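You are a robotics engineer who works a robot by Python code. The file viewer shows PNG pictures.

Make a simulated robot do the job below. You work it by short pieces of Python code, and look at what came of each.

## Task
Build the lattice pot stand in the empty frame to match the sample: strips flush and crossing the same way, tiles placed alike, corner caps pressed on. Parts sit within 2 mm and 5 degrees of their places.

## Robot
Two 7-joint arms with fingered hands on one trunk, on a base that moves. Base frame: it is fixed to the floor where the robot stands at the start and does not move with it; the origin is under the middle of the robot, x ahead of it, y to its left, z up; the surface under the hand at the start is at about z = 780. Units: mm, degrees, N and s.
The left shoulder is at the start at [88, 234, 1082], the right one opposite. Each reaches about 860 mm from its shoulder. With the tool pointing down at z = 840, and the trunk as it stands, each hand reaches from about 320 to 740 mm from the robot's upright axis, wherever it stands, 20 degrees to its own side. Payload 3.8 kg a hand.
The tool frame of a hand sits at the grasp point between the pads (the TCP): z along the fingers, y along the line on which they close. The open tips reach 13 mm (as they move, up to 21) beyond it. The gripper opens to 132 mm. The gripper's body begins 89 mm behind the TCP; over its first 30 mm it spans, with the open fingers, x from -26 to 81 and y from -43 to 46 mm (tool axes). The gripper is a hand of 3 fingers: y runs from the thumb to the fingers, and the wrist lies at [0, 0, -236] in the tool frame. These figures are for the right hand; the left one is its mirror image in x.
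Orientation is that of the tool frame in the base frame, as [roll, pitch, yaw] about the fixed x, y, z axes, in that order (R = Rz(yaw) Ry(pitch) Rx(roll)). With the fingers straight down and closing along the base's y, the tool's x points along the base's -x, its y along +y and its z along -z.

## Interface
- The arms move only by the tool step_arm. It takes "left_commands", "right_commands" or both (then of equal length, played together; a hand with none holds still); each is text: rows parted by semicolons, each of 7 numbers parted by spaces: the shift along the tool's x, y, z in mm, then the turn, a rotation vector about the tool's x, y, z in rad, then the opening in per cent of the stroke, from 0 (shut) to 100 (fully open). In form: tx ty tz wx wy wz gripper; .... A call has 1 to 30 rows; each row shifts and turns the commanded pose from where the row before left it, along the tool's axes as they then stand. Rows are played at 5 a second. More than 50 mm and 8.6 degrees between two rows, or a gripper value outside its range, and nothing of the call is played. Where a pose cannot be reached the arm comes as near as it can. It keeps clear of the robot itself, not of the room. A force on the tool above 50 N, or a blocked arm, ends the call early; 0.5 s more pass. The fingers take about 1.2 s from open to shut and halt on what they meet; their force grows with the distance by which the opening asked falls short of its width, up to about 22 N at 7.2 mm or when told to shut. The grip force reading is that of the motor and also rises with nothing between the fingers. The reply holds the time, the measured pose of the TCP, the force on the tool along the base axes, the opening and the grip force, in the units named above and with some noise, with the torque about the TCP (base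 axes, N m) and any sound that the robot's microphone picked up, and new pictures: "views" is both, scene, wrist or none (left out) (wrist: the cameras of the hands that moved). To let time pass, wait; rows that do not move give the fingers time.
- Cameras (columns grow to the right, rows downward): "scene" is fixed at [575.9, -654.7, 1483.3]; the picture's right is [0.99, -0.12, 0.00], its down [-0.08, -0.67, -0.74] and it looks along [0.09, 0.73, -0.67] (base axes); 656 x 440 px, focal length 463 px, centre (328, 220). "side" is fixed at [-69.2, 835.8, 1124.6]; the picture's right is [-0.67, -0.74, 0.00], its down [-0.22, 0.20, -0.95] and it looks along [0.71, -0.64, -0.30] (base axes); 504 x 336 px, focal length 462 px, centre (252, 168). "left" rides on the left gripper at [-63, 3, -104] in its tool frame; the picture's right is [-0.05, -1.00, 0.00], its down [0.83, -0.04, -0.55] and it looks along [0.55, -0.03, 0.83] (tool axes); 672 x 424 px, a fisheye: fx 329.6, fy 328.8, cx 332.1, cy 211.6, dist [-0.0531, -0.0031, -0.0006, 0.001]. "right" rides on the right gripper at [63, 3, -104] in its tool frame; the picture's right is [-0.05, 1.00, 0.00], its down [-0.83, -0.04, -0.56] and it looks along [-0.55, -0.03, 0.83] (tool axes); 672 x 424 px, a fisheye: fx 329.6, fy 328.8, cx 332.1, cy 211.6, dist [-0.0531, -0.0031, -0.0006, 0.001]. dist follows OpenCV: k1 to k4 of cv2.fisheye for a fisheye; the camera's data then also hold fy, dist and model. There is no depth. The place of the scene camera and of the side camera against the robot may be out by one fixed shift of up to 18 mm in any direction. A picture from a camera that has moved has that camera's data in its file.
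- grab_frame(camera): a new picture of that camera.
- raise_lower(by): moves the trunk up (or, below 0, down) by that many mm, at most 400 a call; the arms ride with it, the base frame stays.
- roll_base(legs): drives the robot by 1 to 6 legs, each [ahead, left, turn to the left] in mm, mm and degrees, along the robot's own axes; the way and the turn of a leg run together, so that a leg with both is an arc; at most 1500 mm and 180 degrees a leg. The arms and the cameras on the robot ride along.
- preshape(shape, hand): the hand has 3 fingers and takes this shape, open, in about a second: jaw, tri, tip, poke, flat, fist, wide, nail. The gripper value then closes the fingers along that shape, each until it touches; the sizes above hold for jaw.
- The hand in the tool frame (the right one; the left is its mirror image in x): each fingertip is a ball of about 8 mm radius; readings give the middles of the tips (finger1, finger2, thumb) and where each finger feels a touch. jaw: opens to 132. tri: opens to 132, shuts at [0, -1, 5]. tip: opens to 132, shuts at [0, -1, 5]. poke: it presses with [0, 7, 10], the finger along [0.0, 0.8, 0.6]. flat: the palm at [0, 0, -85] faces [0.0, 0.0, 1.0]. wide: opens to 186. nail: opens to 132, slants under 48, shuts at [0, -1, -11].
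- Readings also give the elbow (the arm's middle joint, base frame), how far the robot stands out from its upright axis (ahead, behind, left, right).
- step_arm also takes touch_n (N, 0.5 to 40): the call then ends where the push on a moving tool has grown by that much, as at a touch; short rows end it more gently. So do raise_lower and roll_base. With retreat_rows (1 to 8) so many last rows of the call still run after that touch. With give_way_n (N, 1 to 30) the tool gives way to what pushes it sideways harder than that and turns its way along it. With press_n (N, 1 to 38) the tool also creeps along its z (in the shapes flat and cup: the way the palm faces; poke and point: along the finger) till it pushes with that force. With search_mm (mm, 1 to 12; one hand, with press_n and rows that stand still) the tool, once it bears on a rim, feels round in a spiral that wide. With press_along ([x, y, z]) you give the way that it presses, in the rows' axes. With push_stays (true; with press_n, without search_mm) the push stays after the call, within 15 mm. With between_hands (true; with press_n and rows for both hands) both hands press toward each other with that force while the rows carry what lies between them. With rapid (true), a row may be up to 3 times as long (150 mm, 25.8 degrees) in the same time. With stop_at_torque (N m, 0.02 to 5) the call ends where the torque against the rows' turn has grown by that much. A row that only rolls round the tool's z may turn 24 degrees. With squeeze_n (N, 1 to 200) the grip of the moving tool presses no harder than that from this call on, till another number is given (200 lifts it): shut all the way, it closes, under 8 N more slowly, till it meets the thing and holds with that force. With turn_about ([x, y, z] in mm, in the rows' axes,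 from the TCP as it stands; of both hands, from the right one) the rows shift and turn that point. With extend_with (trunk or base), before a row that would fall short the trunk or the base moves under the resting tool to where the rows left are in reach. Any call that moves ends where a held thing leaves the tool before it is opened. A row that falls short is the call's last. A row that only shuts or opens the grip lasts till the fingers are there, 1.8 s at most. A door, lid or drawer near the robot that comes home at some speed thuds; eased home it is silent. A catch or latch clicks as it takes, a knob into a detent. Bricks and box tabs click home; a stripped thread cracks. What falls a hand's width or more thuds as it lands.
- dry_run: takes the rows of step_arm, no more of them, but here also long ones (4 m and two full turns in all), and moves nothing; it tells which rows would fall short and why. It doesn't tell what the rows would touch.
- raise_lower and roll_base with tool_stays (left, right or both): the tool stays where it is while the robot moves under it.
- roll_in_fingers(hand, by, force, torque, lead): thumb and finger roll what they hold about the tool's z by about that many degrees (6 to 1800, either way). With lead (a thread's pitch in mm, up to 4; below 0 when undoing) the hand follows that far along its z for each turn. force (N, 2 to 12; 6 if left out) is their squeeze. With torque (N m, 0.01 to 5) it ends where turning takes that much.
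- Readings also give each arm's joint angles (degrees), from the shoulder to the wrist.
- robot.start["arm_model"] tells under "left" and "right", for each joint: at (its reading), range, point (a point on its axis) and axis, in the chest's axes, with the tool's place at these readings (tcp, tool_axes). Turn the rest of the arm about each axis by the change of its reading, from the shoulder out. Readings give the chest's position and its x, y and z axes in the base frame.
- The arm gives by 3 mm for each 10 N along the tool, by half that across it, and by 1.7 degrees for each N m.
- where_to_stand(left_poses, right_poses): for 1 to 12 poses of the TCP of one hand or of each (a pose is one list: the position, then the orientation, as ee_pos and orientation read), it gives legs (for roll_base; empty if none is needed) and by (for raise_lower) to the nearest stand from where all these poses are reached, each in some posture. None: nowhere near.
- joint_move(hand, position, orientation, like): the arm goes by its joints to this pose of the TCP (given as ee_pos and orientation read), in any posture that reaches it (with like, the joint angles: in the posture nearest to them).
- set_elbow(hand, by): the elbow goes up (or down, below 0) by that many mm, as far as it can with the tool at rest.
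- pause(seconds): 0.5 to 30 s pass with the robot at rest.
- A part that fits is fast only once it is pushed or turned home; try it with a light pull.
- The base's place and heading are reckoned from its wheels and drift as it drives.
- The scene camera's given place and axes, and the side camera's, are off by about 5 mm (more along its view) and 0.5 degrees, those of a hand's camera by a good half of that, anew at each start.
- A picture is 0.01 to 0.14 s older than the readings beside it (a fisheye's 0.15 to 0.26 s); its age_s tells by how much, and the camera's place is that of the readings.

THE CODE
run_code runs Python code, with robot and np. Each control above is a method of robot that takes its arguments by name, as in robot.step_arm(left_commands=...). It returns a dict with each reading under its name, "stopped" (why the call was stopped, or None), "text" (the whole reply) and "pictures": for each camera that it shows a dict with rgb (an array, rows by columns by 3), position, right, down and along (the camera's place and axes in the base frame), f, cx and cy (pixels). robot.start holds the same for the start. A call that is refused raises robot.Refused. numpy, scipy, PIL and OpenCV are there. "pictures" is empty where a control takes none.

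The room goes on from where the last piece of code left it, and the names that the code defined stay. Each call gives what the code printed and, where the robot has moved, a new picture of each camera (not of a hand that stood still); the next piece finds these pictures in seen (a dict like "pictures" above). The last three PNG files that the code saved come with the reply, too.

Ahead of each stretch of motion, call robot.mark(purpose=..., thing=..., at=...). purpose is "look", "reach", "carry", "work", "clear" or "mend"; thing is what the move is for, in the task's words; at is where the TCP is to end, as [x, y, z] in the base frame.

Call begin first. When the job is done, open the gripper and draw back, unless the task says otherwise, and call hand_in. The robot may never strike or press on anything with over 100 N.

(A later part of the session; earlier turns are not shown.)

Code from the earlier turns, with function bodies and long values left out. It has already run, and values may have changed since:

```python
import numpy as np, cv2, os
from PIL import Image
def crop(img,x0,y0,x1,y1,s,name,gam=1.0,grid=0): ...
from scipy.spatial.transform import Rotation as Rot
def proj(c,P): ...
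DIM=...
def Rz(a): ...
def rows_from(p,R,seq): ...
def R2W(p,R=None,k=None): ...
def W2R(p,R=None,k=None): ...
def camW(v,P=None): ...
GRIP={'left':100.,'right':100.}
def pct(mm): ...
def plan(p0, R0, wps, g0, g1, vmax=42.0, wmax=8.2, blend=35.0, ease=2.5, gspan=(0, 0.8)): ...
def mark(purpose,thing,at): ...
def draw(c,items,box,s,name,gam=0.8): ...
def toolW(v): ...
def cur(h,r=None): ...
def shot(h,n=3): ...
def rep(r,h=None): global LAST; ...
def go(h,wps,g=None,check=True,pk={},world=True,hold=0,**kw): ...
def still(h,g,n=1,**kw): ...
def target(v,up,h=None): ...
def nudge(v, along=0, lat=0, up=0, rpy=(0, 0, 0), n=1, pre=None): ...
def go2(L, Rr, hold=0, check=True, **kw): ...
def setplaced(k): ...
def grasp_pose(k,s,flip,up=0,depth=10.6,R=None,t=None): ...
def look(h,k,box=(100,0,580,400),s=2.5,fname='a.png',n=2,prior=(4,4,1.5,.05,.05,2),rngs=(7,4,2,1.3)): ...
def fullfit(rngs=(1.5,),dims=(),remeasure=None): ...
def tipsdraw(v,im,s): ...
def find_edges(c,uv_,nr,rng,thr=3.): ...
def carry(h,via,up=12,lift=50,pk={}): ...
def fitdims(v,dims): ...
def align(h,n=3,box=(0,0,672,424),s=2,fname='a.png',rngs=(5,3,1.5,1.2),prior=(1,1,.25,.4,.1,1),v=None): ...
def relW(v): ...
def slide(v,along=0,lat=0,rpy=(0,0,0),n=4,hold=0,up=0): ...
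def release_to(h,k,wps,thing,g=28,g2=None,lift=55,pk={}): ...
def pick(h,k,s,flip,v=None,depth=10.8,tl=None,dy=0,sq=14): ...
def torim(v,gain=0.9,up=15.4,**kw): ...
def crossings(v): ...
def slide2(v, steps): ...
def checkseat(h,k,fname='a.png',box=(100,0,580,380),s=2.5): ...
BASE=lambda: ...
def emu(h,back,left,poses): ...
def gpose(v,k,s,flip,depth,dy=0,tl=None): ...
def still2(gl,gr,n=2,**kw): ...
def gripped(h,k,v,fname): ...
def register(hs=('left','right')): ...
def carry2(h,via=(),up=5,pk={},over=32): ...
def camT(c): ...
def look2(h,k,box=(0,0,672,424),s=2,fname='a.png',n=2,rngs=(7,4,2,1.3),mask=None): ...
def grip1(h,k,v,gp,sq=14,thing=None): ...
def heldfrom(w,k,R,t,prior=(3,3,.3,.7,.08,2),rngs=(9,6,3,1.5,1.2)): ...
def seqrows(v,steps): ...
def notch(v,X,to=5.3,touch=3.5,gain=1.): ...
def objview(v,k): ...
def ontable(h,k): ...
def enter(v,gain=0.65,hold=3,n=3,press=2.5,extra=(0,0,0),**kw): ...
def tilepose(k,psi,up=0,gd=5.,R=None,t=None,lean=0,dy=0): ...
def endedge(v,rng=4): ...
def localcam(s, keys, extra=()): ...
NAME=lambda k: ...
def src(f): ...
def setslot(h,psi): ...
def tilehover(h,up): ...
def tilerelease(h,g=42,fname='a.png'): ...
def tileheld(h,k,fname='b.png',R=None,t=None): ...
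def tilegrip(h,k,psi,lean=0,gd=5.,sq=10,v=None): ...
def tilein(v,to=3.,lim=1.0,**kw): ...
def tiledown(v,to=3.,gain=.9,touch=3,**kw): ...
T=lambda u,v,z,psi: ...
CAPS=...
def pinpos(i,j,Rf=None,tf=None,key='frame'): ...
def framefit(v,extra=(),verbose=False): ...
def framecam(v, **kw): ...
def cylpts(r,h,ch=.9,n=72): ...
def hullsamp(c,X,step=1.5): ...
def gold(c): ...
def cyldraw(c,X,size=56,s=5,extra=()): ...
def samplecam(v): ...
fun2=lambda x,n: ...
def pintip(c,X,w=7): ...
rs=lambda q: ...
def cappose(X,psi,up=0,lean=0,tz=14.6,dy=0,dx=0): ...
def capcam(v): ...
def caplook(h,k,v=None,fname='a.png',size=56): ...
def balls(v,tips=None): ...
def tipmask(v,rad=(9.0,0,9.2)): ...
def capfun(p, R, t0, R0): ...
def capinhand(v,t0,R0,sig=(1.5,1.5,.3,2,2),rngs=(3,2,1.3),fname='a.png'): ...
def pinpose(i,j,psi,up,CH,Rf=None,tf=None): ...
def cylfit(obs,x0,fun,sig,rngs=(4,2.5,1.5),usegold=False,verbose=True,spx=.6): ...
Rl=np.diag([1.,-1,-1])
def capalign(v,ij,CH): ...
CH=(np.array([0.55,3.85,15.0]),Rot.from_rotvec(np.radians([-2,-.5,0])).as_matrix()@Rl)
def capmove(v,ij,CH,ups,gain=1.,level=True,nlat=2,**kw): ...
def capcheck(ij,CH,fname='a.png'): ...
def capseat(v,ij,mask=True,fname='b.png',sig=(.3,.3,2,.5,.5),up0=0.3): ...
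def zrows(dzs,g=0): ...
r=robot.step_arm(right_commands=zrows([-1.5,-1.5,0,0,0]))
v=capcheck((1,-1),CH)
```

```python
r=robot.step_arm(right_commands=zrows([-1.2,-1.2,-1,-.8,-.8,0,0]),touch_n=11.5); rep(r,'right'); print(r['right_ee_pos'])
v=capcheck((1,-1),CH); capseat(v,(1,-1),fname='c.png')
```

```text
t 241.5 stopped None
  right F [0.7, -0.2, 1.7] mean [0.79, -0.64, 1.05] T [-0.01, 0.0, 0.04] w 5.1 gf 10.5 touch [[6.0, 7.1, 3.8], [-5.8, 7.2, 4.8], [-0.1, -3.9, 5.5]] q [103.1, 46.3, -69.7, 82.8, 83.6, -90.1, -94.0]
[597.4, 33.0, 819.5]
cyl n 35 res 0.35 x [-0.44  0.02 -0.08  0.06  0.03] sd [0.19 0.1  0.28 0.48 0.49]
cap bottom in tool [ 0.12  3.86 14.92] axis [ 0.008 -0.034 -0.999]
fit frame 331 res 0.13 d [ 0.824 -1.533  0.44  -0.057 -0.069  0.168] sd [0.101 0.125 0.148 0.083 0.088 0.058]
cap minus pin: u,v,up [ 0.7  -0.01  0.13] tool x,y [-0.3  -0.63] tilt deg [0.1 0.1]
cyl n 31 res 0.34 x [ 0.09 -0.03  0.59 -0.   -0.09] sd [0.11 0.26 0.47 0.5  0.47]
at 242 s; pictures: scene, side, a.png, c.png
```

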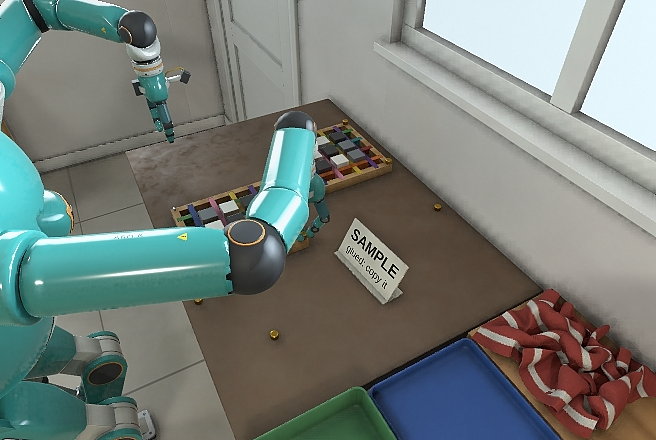

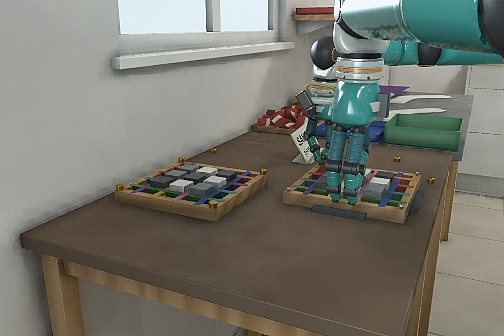

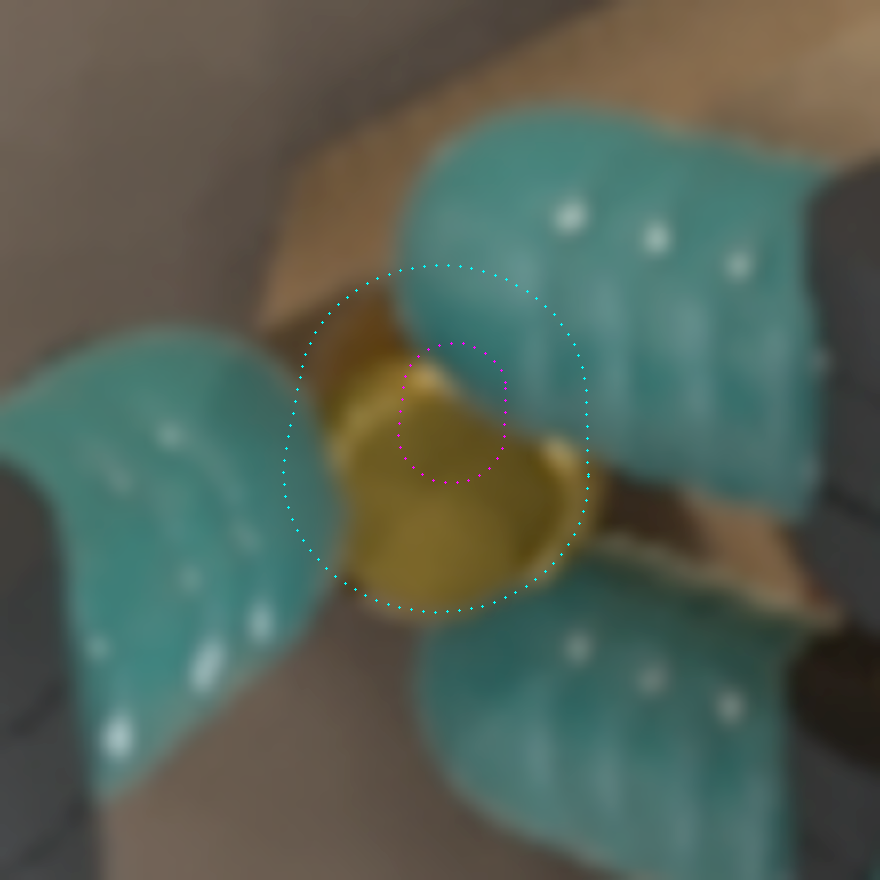

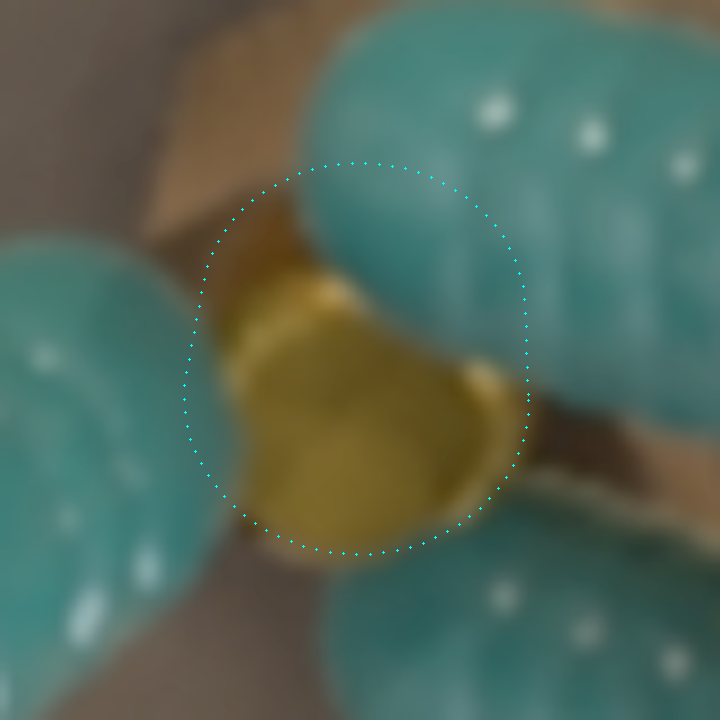

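```python
r=robot.step_arm(right_commands=zrows([-.8,-.8,-.7,-.7,0,0]),touch_n=3.2); rep(r,'right'); print(r['right_ee_pos'])
v=capcheck((1,-1),CH); capseat(v,(1,-1),fname='c.png')
```

```text
t 242.9 stopped None
  right F [0.2, -0.6, 0.6] mean [0.01, -0.32, 0.71] T [0.01, -0.01, 0.0] w 5.1 gf 10.2 touch [[6.6, 7.1, 3.7], [-5.9, 6.8, 4.6], [-0.3, -4.3, 5.2]] q [103.2, 46.3, -69.5, 82.9, 83.7, -90.3, -93.9]
[596.4, 33.5, 821.3]
cyl n 35 res 0.23 x [ 0.1   0.41  0.12 -0.1  -0.12] sd [0.19 0.09 0.28 0.48 0.49]
cap bottom in tool [ 0.62  4.28 15.12] axis [ 0.011 -0.037 -0.999]
fit frame 339 res 0.13 d [ 2.559 -0.244  0.235 -0.093 -0.086  0.139] sd [0.103 0.123 0.149 0.082 0.088 0.058]
cap minus pin: u,v,up [ 0.43 -0.09  2.21] tool x,y [-0.09 -0.51] tilt deg [0.1 0.2]
cyl n 35 res 0.16 x [0.02 0.16 1.86 0.03 0.03] sd [0.11 0.25 0.46 0.5  0.47]
at 243 s; pictures: scene, side, a.png, c.png
```

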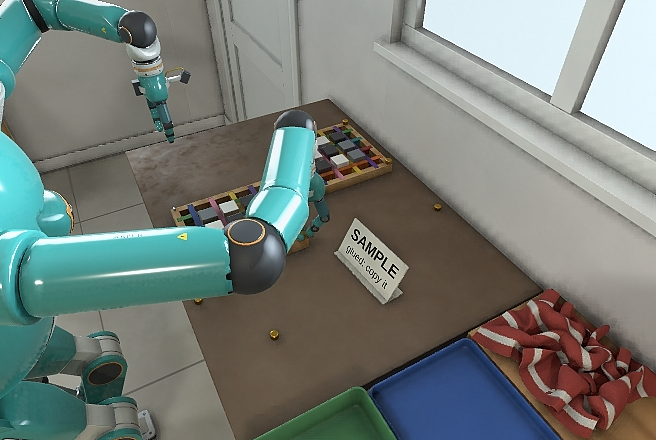

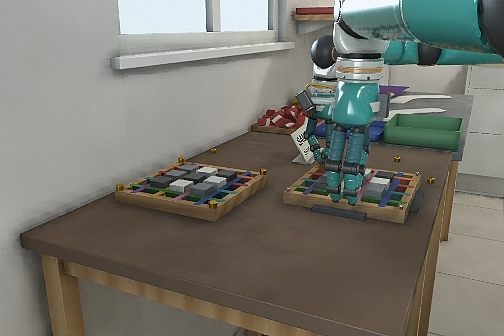

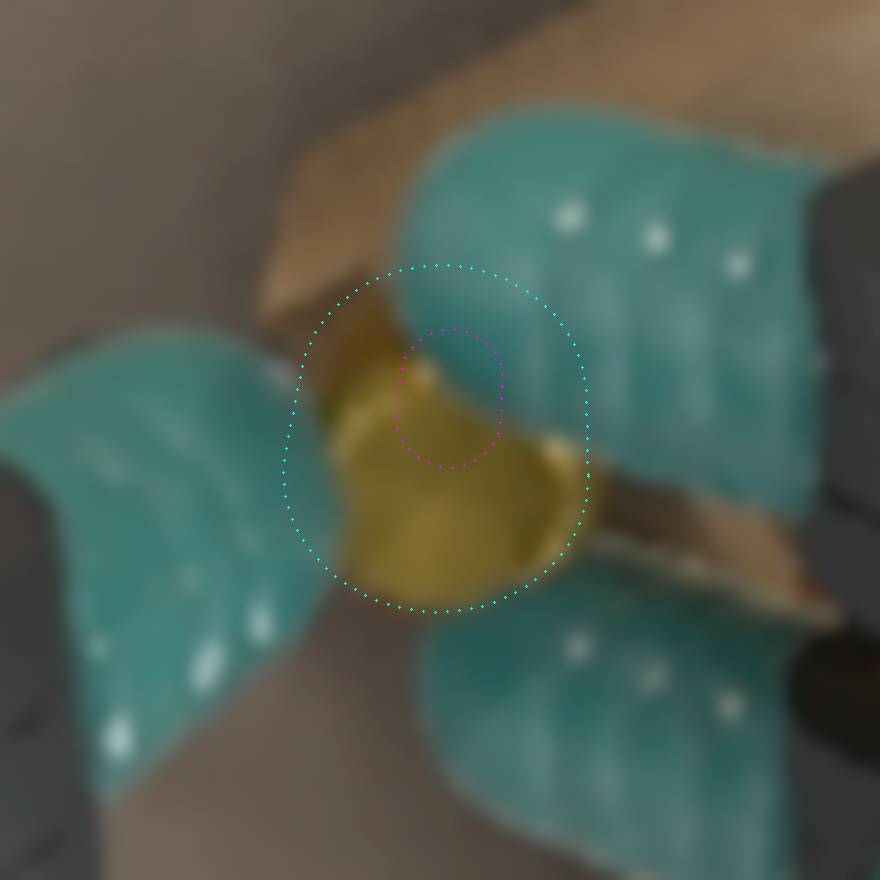

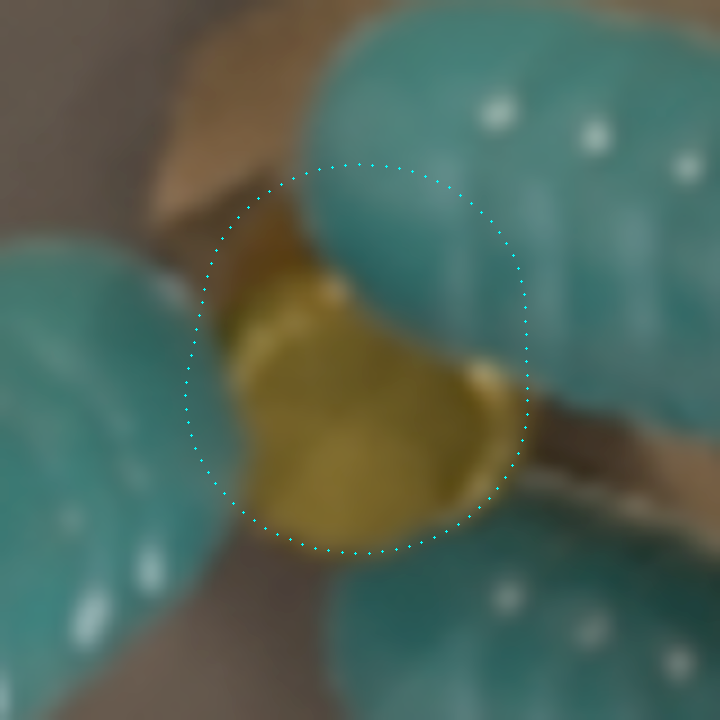

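```python
def thumbover(v,ij,g=14,ty=-15.0,first=True):
    p,R=toolW(v); P=pinpos(*ij,*v['ff']); top=P+[0,0,DIM['ch']]
    pt=top+[0,0,3.0]-R@np.array([.3,ty,14.3]); G=pct(g)
    mark('work','corner cap',pt-[0,0,4])
    seq=[(p,R,G),(np.r_[p[:2],p[2]+.55*(pt[2]-p[2])],R,G),(np.r_[p[:2]+.15*(pt-p)[:2],pt[2]],R,G),(np.r_[p[:2]+.7*(pt-p)[:2],pt[2]],R,G),(pt,R,G),(pt,R,G)]
    r=robot.step_arm(right_commands=rows_from(p,R,seq)); GRIP['right']=G; rep(r,'right'); print(r['right_fingertips']); return r
def thumbcheck(ij,fname='a.png'):
    v=shot('right',6); Rf,tf=v['ff']=framefit(v,verbose=True); p,R=toolW(v); P=pinpos(*ij,Rf,tf); print('cap top in tool',(R.T@(P+[0,0,DIM['ch']]-p)).round(2))
    im=cyldraw(camW(v),cylpts(DIM['cr'],DIM['ch'])+P,size=110,s=8); Image.fromarray((255*(im/255.)**.75).astype(np.uint8)).save(fname); return v
thumbover(v,(1,-1)); v=thumbcheck((1,-1))
```

```text
t 244.9 stopped None
  right F [-0.9, -0.3, -1.0] mean None T [-0.02, 0.01, -0.01] w 13.0 gf 0.0 touch None q [103.6, 47.0, -68.8, 87.4, 84.2, -91.7, -90.0]
[[11.9, 14.1, 5.3], [-12.3, 15.0, 5.3], [0.0, -16.1, 5.0]]
fit frame 544 res 0.14 d [ 0.513 -0.204  2.38  -0.059  0.062  0.052] sd [0.069 0.081 0.105 0.068 0.068 0.039]
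cap top in tool [  0.29 -13.6   17.93]
at 245 s; pictures: scene, right, side, a.png
```

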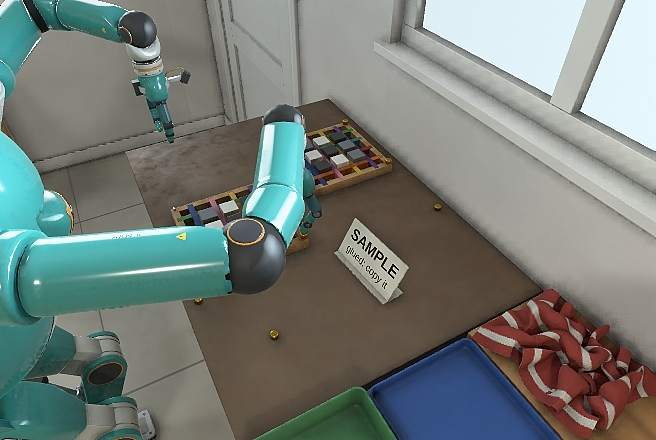

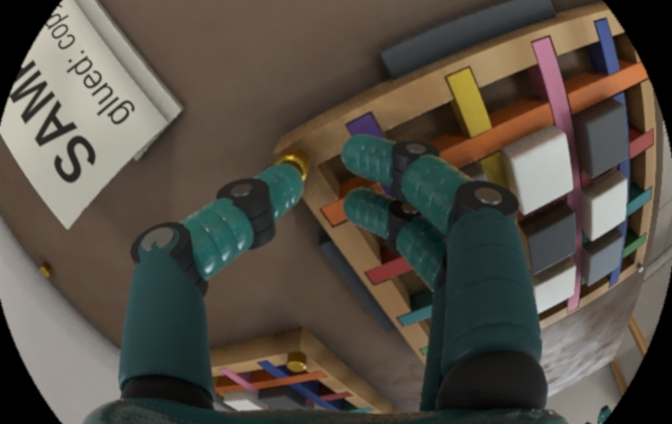

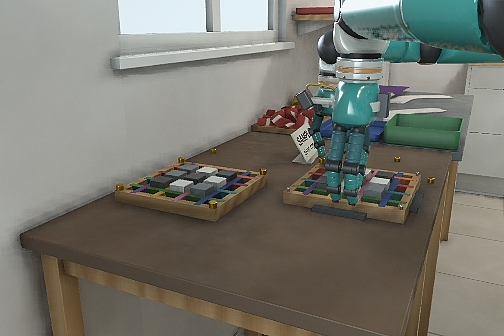

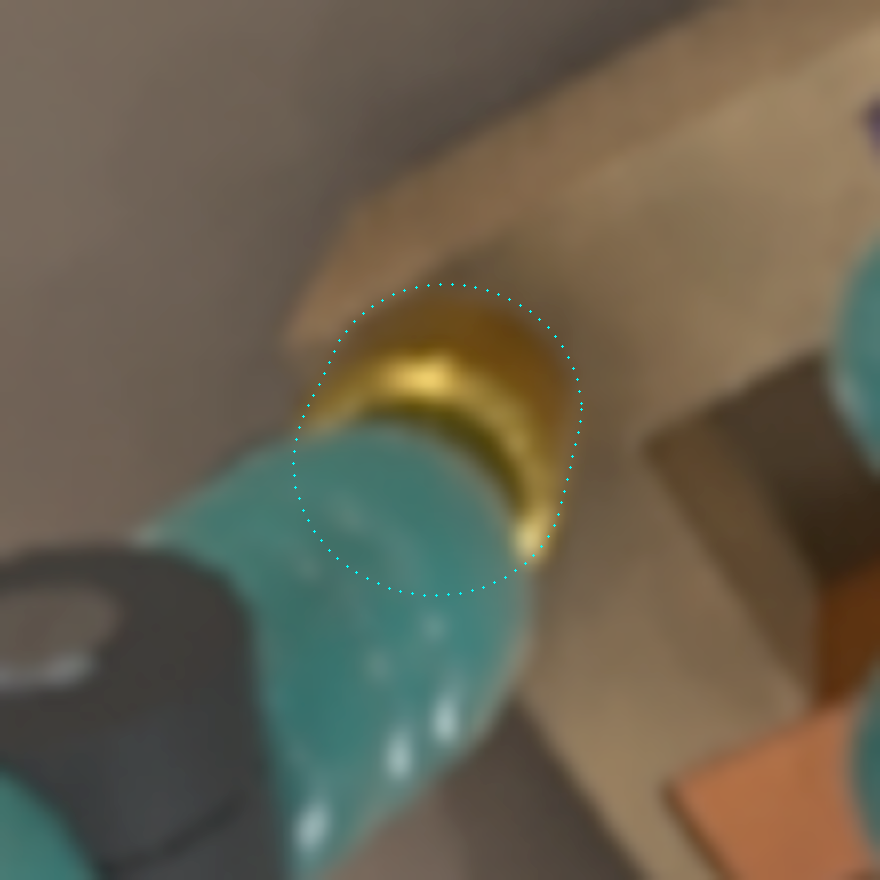

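```python
def glint(v,ij,key='frame',ff=None):
    c=camW(v); P=pinpos(*ij,*(ff or v['ff'])); e=camT(c)[1]-P; e[2]=0; e/=np.linalg.norm(e)
    zs=np.arange(6,16,.05); out=[]
    for da in(-6,0,6):
        U=proj(c,P+(Rz(da)@e)*6.8+np.outer(zs,[0,0,1])).astype(np.float32)
        pr=cv2.remap(v['f32'][...,:2].sum(2),U[None,:,0],U[None,:,1],cv2.INTER_CUBIC)[0]; w=np.clip(pr-(pr.max()*.8),0,None); out.append((w*zs).sum()/w.sum())
    print('glint height',np.round(out,2)); return np.mean(out)
glint(v,(1,-1))
r=robot.step_arm(right_commands=zrows([0]*6,GRIP['right']),press_n=22); rep(r,'right'); print(r['right_fingertips'])
v=thumbcheck((1,-1)); glint(v,(1,-1))
```

```text
glint height [13.03 13.12 13.01]
t 246.3 stopped None
  right F [1.6, -2.5, 22.6] mean [1.61, -2.0, 14.04] T [-0.07, -0.35, -0.06] w 15.0 gf 0.2 touch [None, None, [-1.1, -15.7, 13.1]] q [103.0, 47.0, -68.9, 87.6, 82.7, -90.8, -89.7]
  >> ['heard: snap']
[[11.9, 14.1, 5.3], [-12.3, 15.0, 5.3], [0.1, -13.8, 3.2]]
fit frame 504 res 0.14 d [ 0.766 -0.714 -0.312 -0.077 -0.07   0.263] sd [0.072 0.087 0.107 0.071 0.067 0.041]
cap top in tool [  0.58 -12.12  13.36]
glint height [11.37 11.42 11.21]
at 246 s; pictures: scene, right, side, a.png
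```

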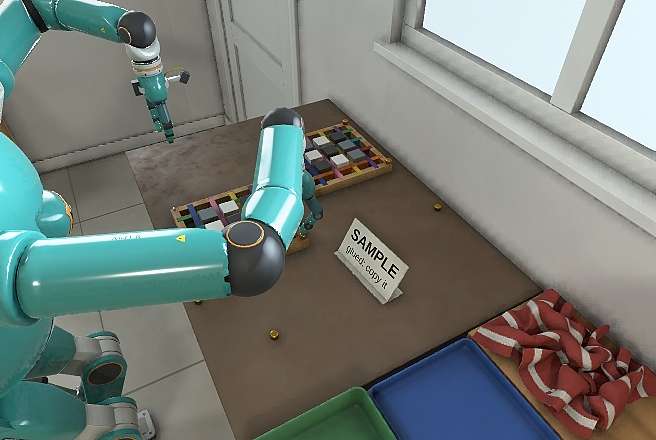

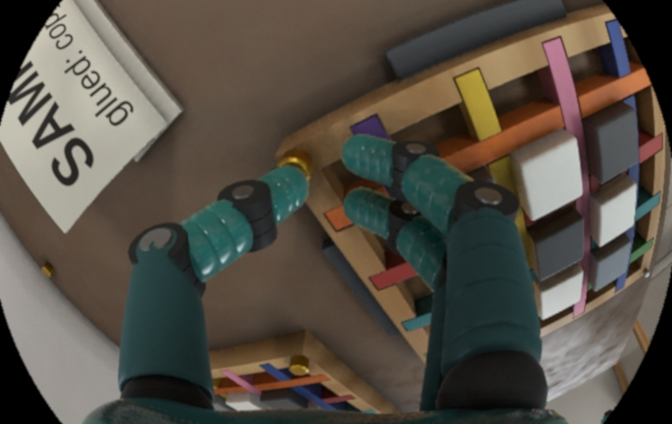

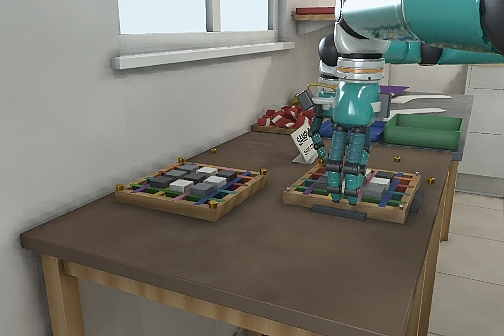

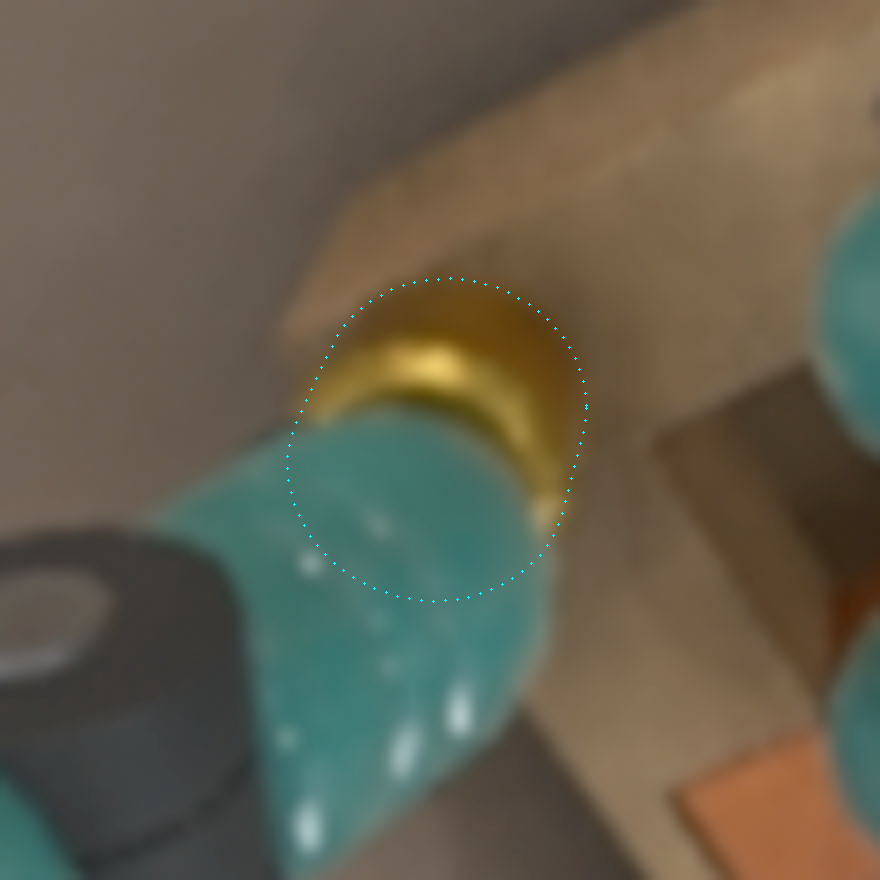

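```python
def unpress(dz=13.5):
    r=robot.step_arm(right_commands=zrows([-dz/2,-dz/2,0],GRIP['right'])); rep(r,'right'); return r
def regrip(v,ij,cap=(.3,3.3,14.9)):
    p,R=toolW(v); P=pinpos(*ij,*v['ff']); pt=P-R@np.array(cap); G=GRIP['right']; zt=max(p[2],pt[2]+12.5)
    seq=[(np.r_[(p[:2]+pt[:2])/2,zt],R,G),(np.r_[pt[:2],zt],R,G),(np.r_[pt[:2],(zt+pt[2])/2],R,G),(pt,R,G),(pt,R,G)]
    mark('work','corner cap',pt)
    r=robot.step_arm(right_commands=rows_from(p,R,seq),touch_n=4); rep(r,'right'); return r
unpress(); v=thumbcheck((1,-1)); glint(v,(1,-1))
r=regrip(v,(1,-1)); v=thumbcheck((1,-1)); glint(v,(1,-1))
```

```text
t 247.4 stopped None
  right F [-2.2, -0.4, 2.0] mean None T [-0.03, -0.04, -0.03] w 11.4 gf 0.0 touch [None, None, [-1.4, -19.6, 15.7]] q [103.3, 46.9, -68.5, 87.4, 83.9, -91.6, -90.0]
fit frame 523 res 0.14 d [ 1.033 -0.205 -0.345  0.062  0.196  0.217] sd [0.072 0.084 0.109 0.072 0.071 0.04 ]
cap top in tool [  0.52 -15.4   16.34]
glint height [11.13 11.16 11.04]
t 249.5 stopped stopped in row 5 (right hand): the force on the tool changed by as much as was asked; the commanded pose now lies on the row's line, as far along as the tool got
  right F [-0.3, -0.4, 0.2] mean None T [0.01, 0.05, 0.04] w 14.7 gf 0.0 touch [None, [-15.8, 13.8, 14.8], None] q [102.4, 46.2, -68.7, 83.1, 83.1, -90.6, -93.8]
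fit frame 353 res 0.13 d [ 1.235 -0.408  0.9   -0.095 -0.033  0.224] sd [0.095 0.118 0.135 0.079 0.084 0.057]
cap top in tool [0.42 3.21 4.1 ]
glint height [11.02 11.29 11.3 ]
at 250 s; pictures: scene, right, side, a.png
```

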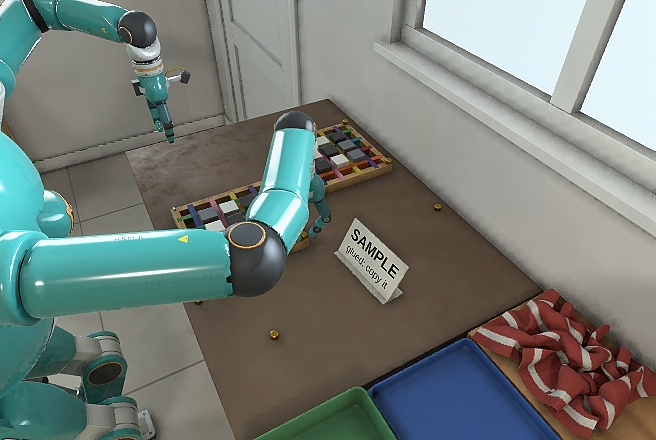

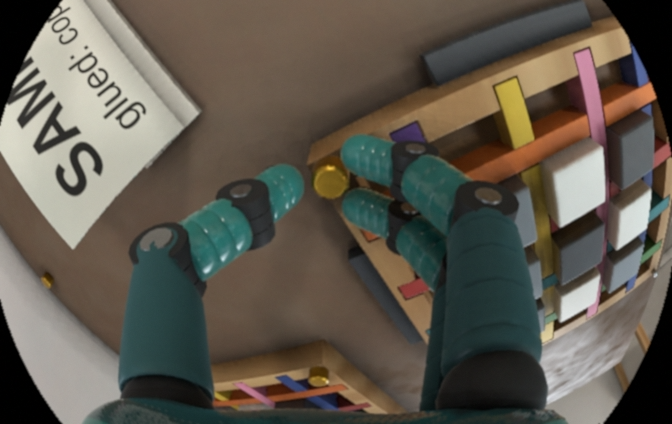

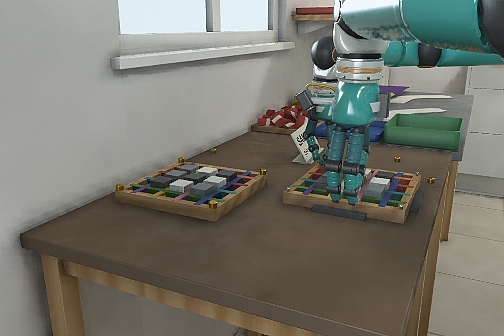

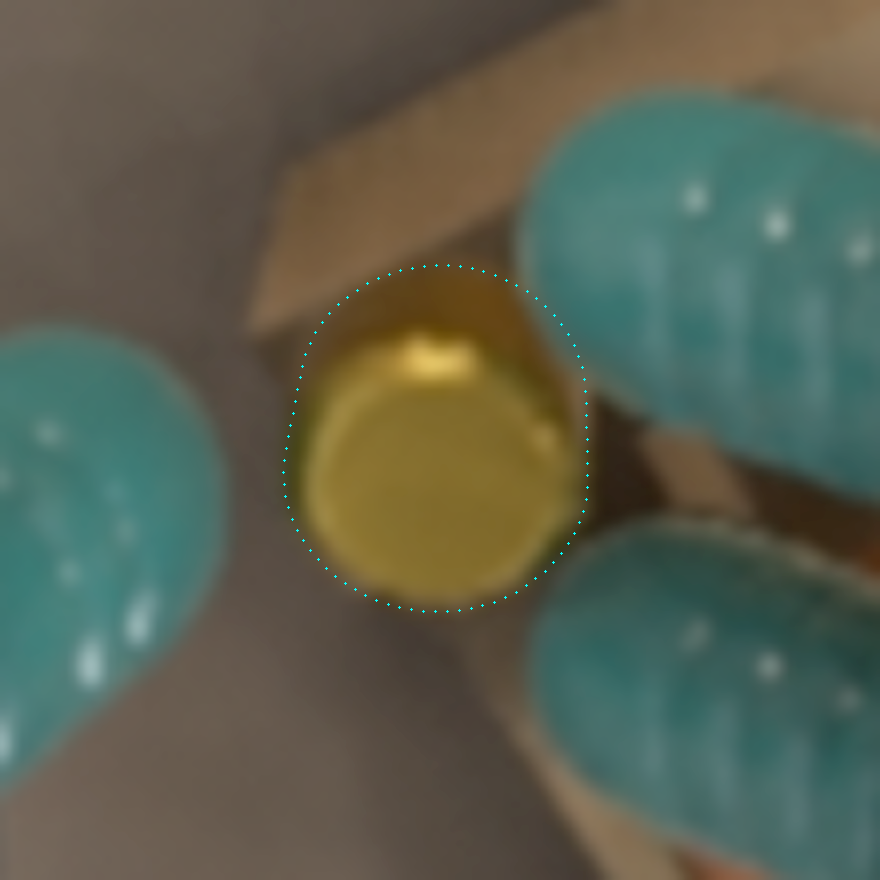

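```python
def pull(ij):
    r=still('right',0,3,squeeze_n=8)
    r=robot.step_arm(right_commands=zrows([-1,-1,-1,-.8,0,0]),touch_n=2.2); rep(r,'right')
    v=thumbcheck(ij); glint(v,ij); return v,r
v,r=pull((1,-1))
```

```text
t 250.8 stopped None
  right F [0.1, -0.4, 0.3] mean [-0.47, 0.16, 0.75] T [0.01, -0.01, -0.01] w 6.9 gf 8.4 touch [[7.2, 6.7, 5.1], [-5.9, 7.3, 4.8], [-0.4, -4.7, 5.4]] q [102.4, 46.1, -68.7, 82.9, 83.0, -90.6, -93.8]
t 252.9 stopped stopped in row 6 (right hand): the force on the tool changed by as much as was asked; the commanded pose now lies on the row's line, as far along as the tool got
  right F [1.0, -0.4, 1.4] mean [-0.68, -0.37, 1.72] T [0.02, 0.01, 0.0] w 4.3 gf 5.4 touch [[7.3, 5.5, 11.4], [-6.7, 6.0, 11.8], [0.9, -2.5, 9.1]] q [102.8, 46.2, -68.5, 83.0, 83.3, -91.1, -93.8]
fit frame 337 res 0.13 d [ 2.131  0.627  0.384 -0.027 -0.048  0.108] sd [0.107 0.123 0.159 0.083 0.091 0.057]
cap top in tool [0.66 3.56 8.66]
glint height [7.49 7.33 7.4 ]
at 253 s; pictures: scene, right, side, a.png
```

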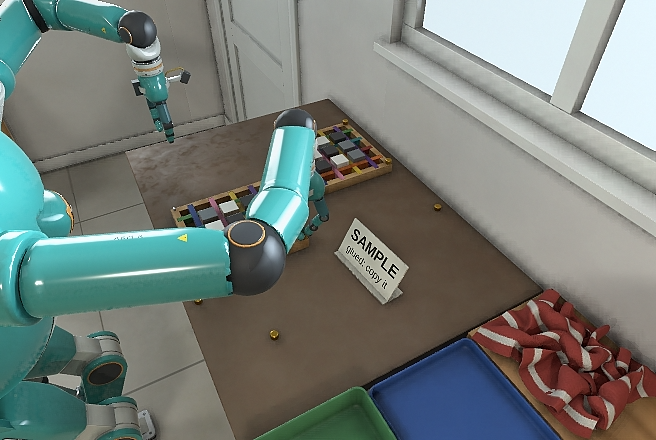

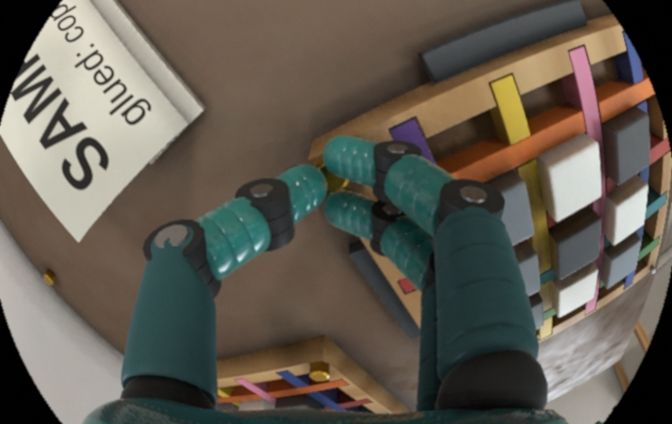

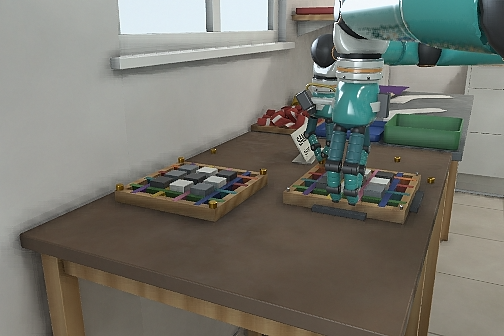

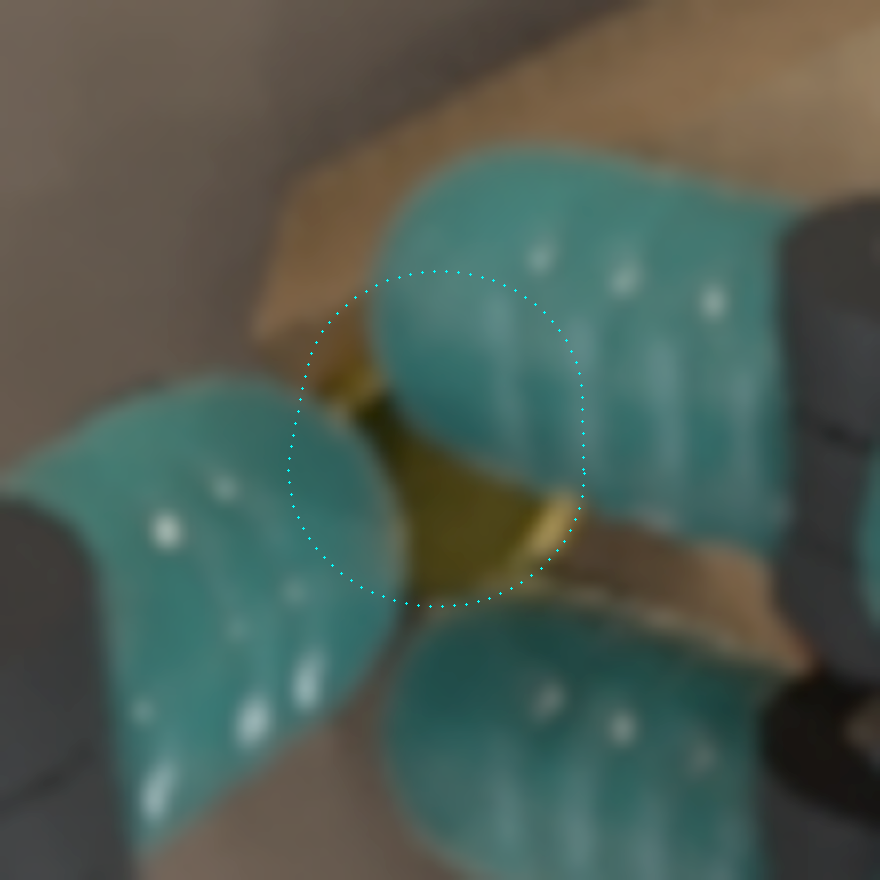

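```python
pr,Rr_=R2W(*cur('right')); gp=cappose(CAPS['cap3'],265,up=20,dy=2.8,dx=.3)
mark('reach','corner cap',gp[0]-[0,0,20])
r=go('right',[(pr+[0,0,38],Rr_),(gp[0]+[0,0,32],gp[1]),gp],g=pct(25),pk=dict(gspan=(0,0.4)),hold=2)
vr=caplook('right','cap3',size=70)
```

```text
t 255.2 stopped None
  right F [0.8, -0.2, -0.2] mean [0.2, 0.17, -0.07] T [0.03, -0.03, -0.02] w 23.4 gf 0.1 touch None q [84.8, 87.0, -61.0, 123.2, 89.7, -82.1, -94.9]
  rows 11 uvz [ 420.2 -370.1  813.9] psi 264.8 err [-0.44 -1.37 -0.95] [ 0.07  0.12 -0.17]
jit [ 0.692  0.405  0.02  -0.01   0.013 -0.022] [0.33]
cyl n 64 res 0.25 x [ 526.94 -184.13] sd [0.07 0.06]
cap3 moved [1.  0.3]
cap in tool [-1.1  0.7 33.9]
at 255 s; pictures: scene, right, side, a.png
```

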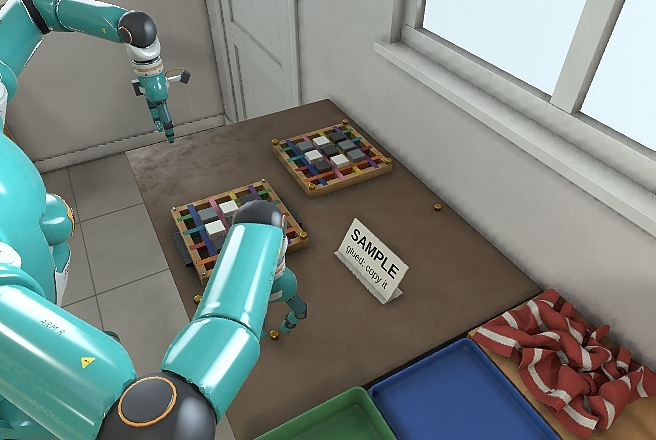

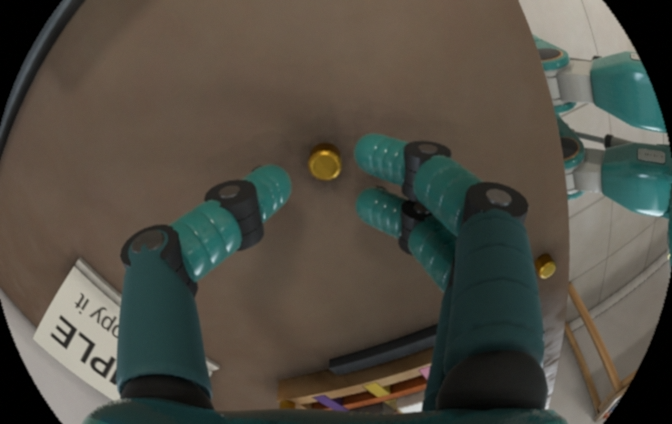

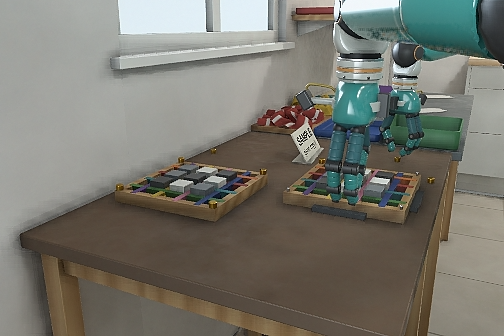

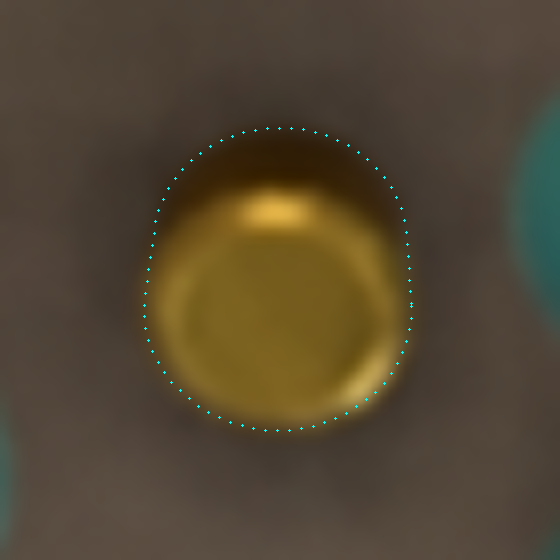

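```python
def capgrip(k,v,psi,lean=0,tz=14.4):
    gp=cappose(v['cap'],psi,tz=tz,dy=2.8,dx=.3,lean=lean); mark('reach','corner cap',gp[0])
    r=go('right',[(gp[0]+[0,0,10],gp[1]),gp],pk=dict(vmax=9,ease=1.5,blend=6),touch_n=3,hold=1)
    v=caplook('right',k,fname=None); p,R=toolW(v); t=R.T@(v['cap']-p)
    if abs(t[0]-.3)>1.8 or abs(t[1]-2.8)>2.5 or t[2]>16.5: print('CHECK'); return None
    g=GRIP['right']; r=robot.step_arm(right_commands=zrows([0],g)+'; '+zrows([0]*4,0),press_n=1.5,squeeze_n=6); GRIP['right']=0; rep(r,'right'); print(r['right_fingertips'])
    v=shot('right',4); crop(v['rgb'],270,120,390,240,7,'b.png',gam=.7); return v
v=capgrip('cap3',vr,265)
```

```text
t 256.5 stopped None
  right F [-1.5, -0.4, 0.8] mean None T [-0.03, 0.0, 0.01] w 23.5 gf 0.1 touch [[12.8, 19.2, 15.4], None, None] q [83.0, 85.6, -62.0, 122.3, 87.2, -80.6, -95.3]
  rows 4 uvz [ 422.4 -369.8  794.9] psi 265.3 err [-0.22 -0.04  0.54] [0.14 0.13 0.27]
jit [ 0.815  1.177 -0.635 -0.034  0.02  -0.014] [0.27]
cyl n 70 res 0.29 x [ 527.34 -184.47] sd [0.06 0.05]
cap3 moved [ 0.4 -0.3]
cap in tool [ 0.9  2.  15.9]
t 258.4 stopped None
  right F [0.1, -0.6, 2.8] mean [-0.25, -0.24, 0.65] T [-0.02, -0.02, -0.03] w 6.0 gf 6.0 touch [[6.8, 6.6, 4.5], [-5.2, 7.7, 5.2], [-0.4, -6.1, 7.4]] q [83.0, 85.5, -62.0, 122.3, 87.0, -80.5, -95.2]
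[[11.7, 10.7, 3.8], [-12.5, 9.7, 4.9], [-0.3, -12.2, 3.9]]
at 258 s; pictures: scene, right, side, b.png
```

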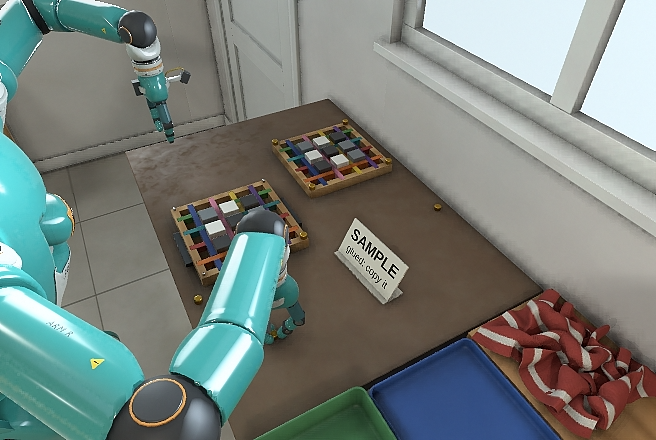

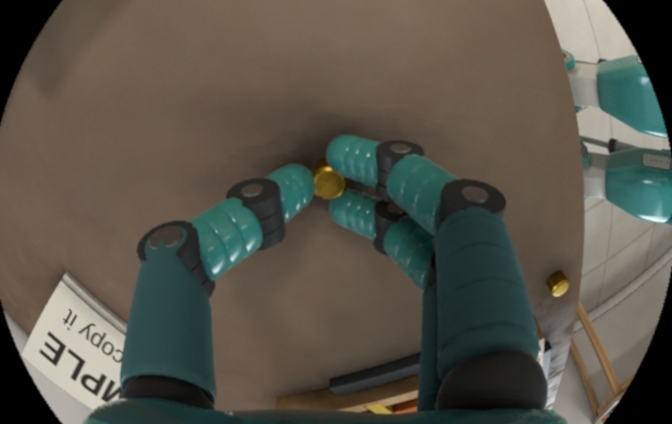

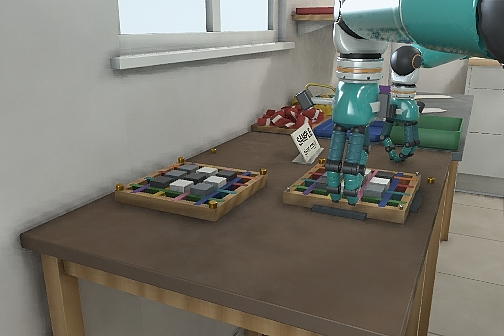

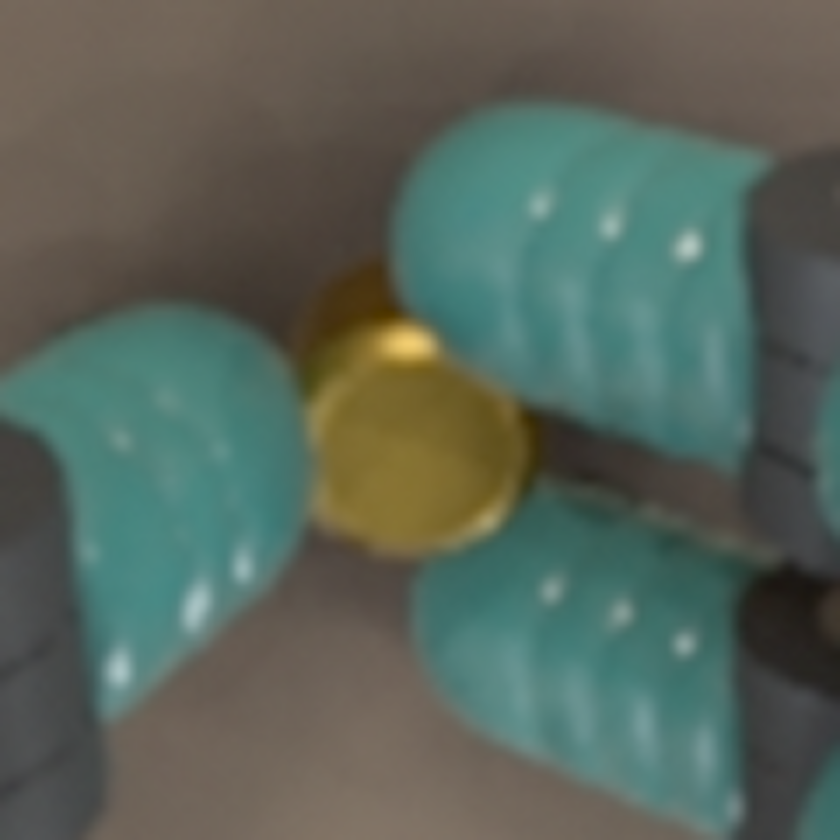

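```python
CH0=(np.array([0.5,3.5,15.0]),Rot.from_rotvec(np.radians([-1.5,0,0])).as_matrix()@Rl)
def capcarry(ij,psi,CH,via=(),lift=62,over=26,up=14):
    pr,Rr_=R2W(*cur('right')); ph,Rh=pinpose(*ij,psi,up,CH); mark('carry','corner cap',pinpose(*ij,psi,1.7,CH)[0])
    p0,R0=cur('right'); seq=[(p0+[0,0,6],R0,0),(p0+[0,0,14],R0,0)]
    seq+=plan(seq[-1][0],R0,[W2R(pr+[0,0,lift],Rr_)]+[W2R(*w) for w in via]+[W2R(ph+[0,0,over],Rh),W2R(ph,Rh)],0,0,vmax=38,blend=22); seq+=[seq[-1]]*2
    rows=rows_from(p0,R0,seq); d=robot.dry_run(right_commands=rows)['text']
    if not d.startswith('every row'): print(d); return None
    r=robot.step_arm(right_commands=rows); rep(r,'right'); return r
r=capcarry((-1,1),265,CH0,lift=66,over=30)
if r is not None:
    v=capcheck((-1,1),CH0); draw(camW(v),[('frame',*v['ff'])],(0,0,672,424),2,'b.png')
```

```text
t 262.1 stopped None
  right F [-0.2, 0.0, 0.1] mean [0.23, 0.19, -0.56] T [-0.03, 0.01, -0.04] w 5.9 gf 6.1 touch [[6.7, 6.3, 5.1], [-6.0, 6.1, 5.5], [-0.3, -5.7, 6.1]] q [110.5, 19.3, -71.4, 101.7, 82.9, -95.3, -47.9]
cyl n 41 res 0.19 x [ 0.24 -0.26  0.11 -0.11 -0.1 ] sd [0.18 0.08 0.27 0.46 0.49]
cap bottom in tool [ 0.72  3.26 15.11] axis [ 0.002 -0.028 -1.   ]
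fit frame 208 res 0.16 d [0.951 0.683 0.19  0.018 0.004 0.144] sd [0.177 0.177 0.274 0.121 0.099 0.088]
cap minus pin: u,v,up [-0.12  1.46 10.51] tool x,y [-1.27  0.44] tilt deg [-0.3  0.1]
at 262 s; pictures: scene, right, side, a.png, b.png
```

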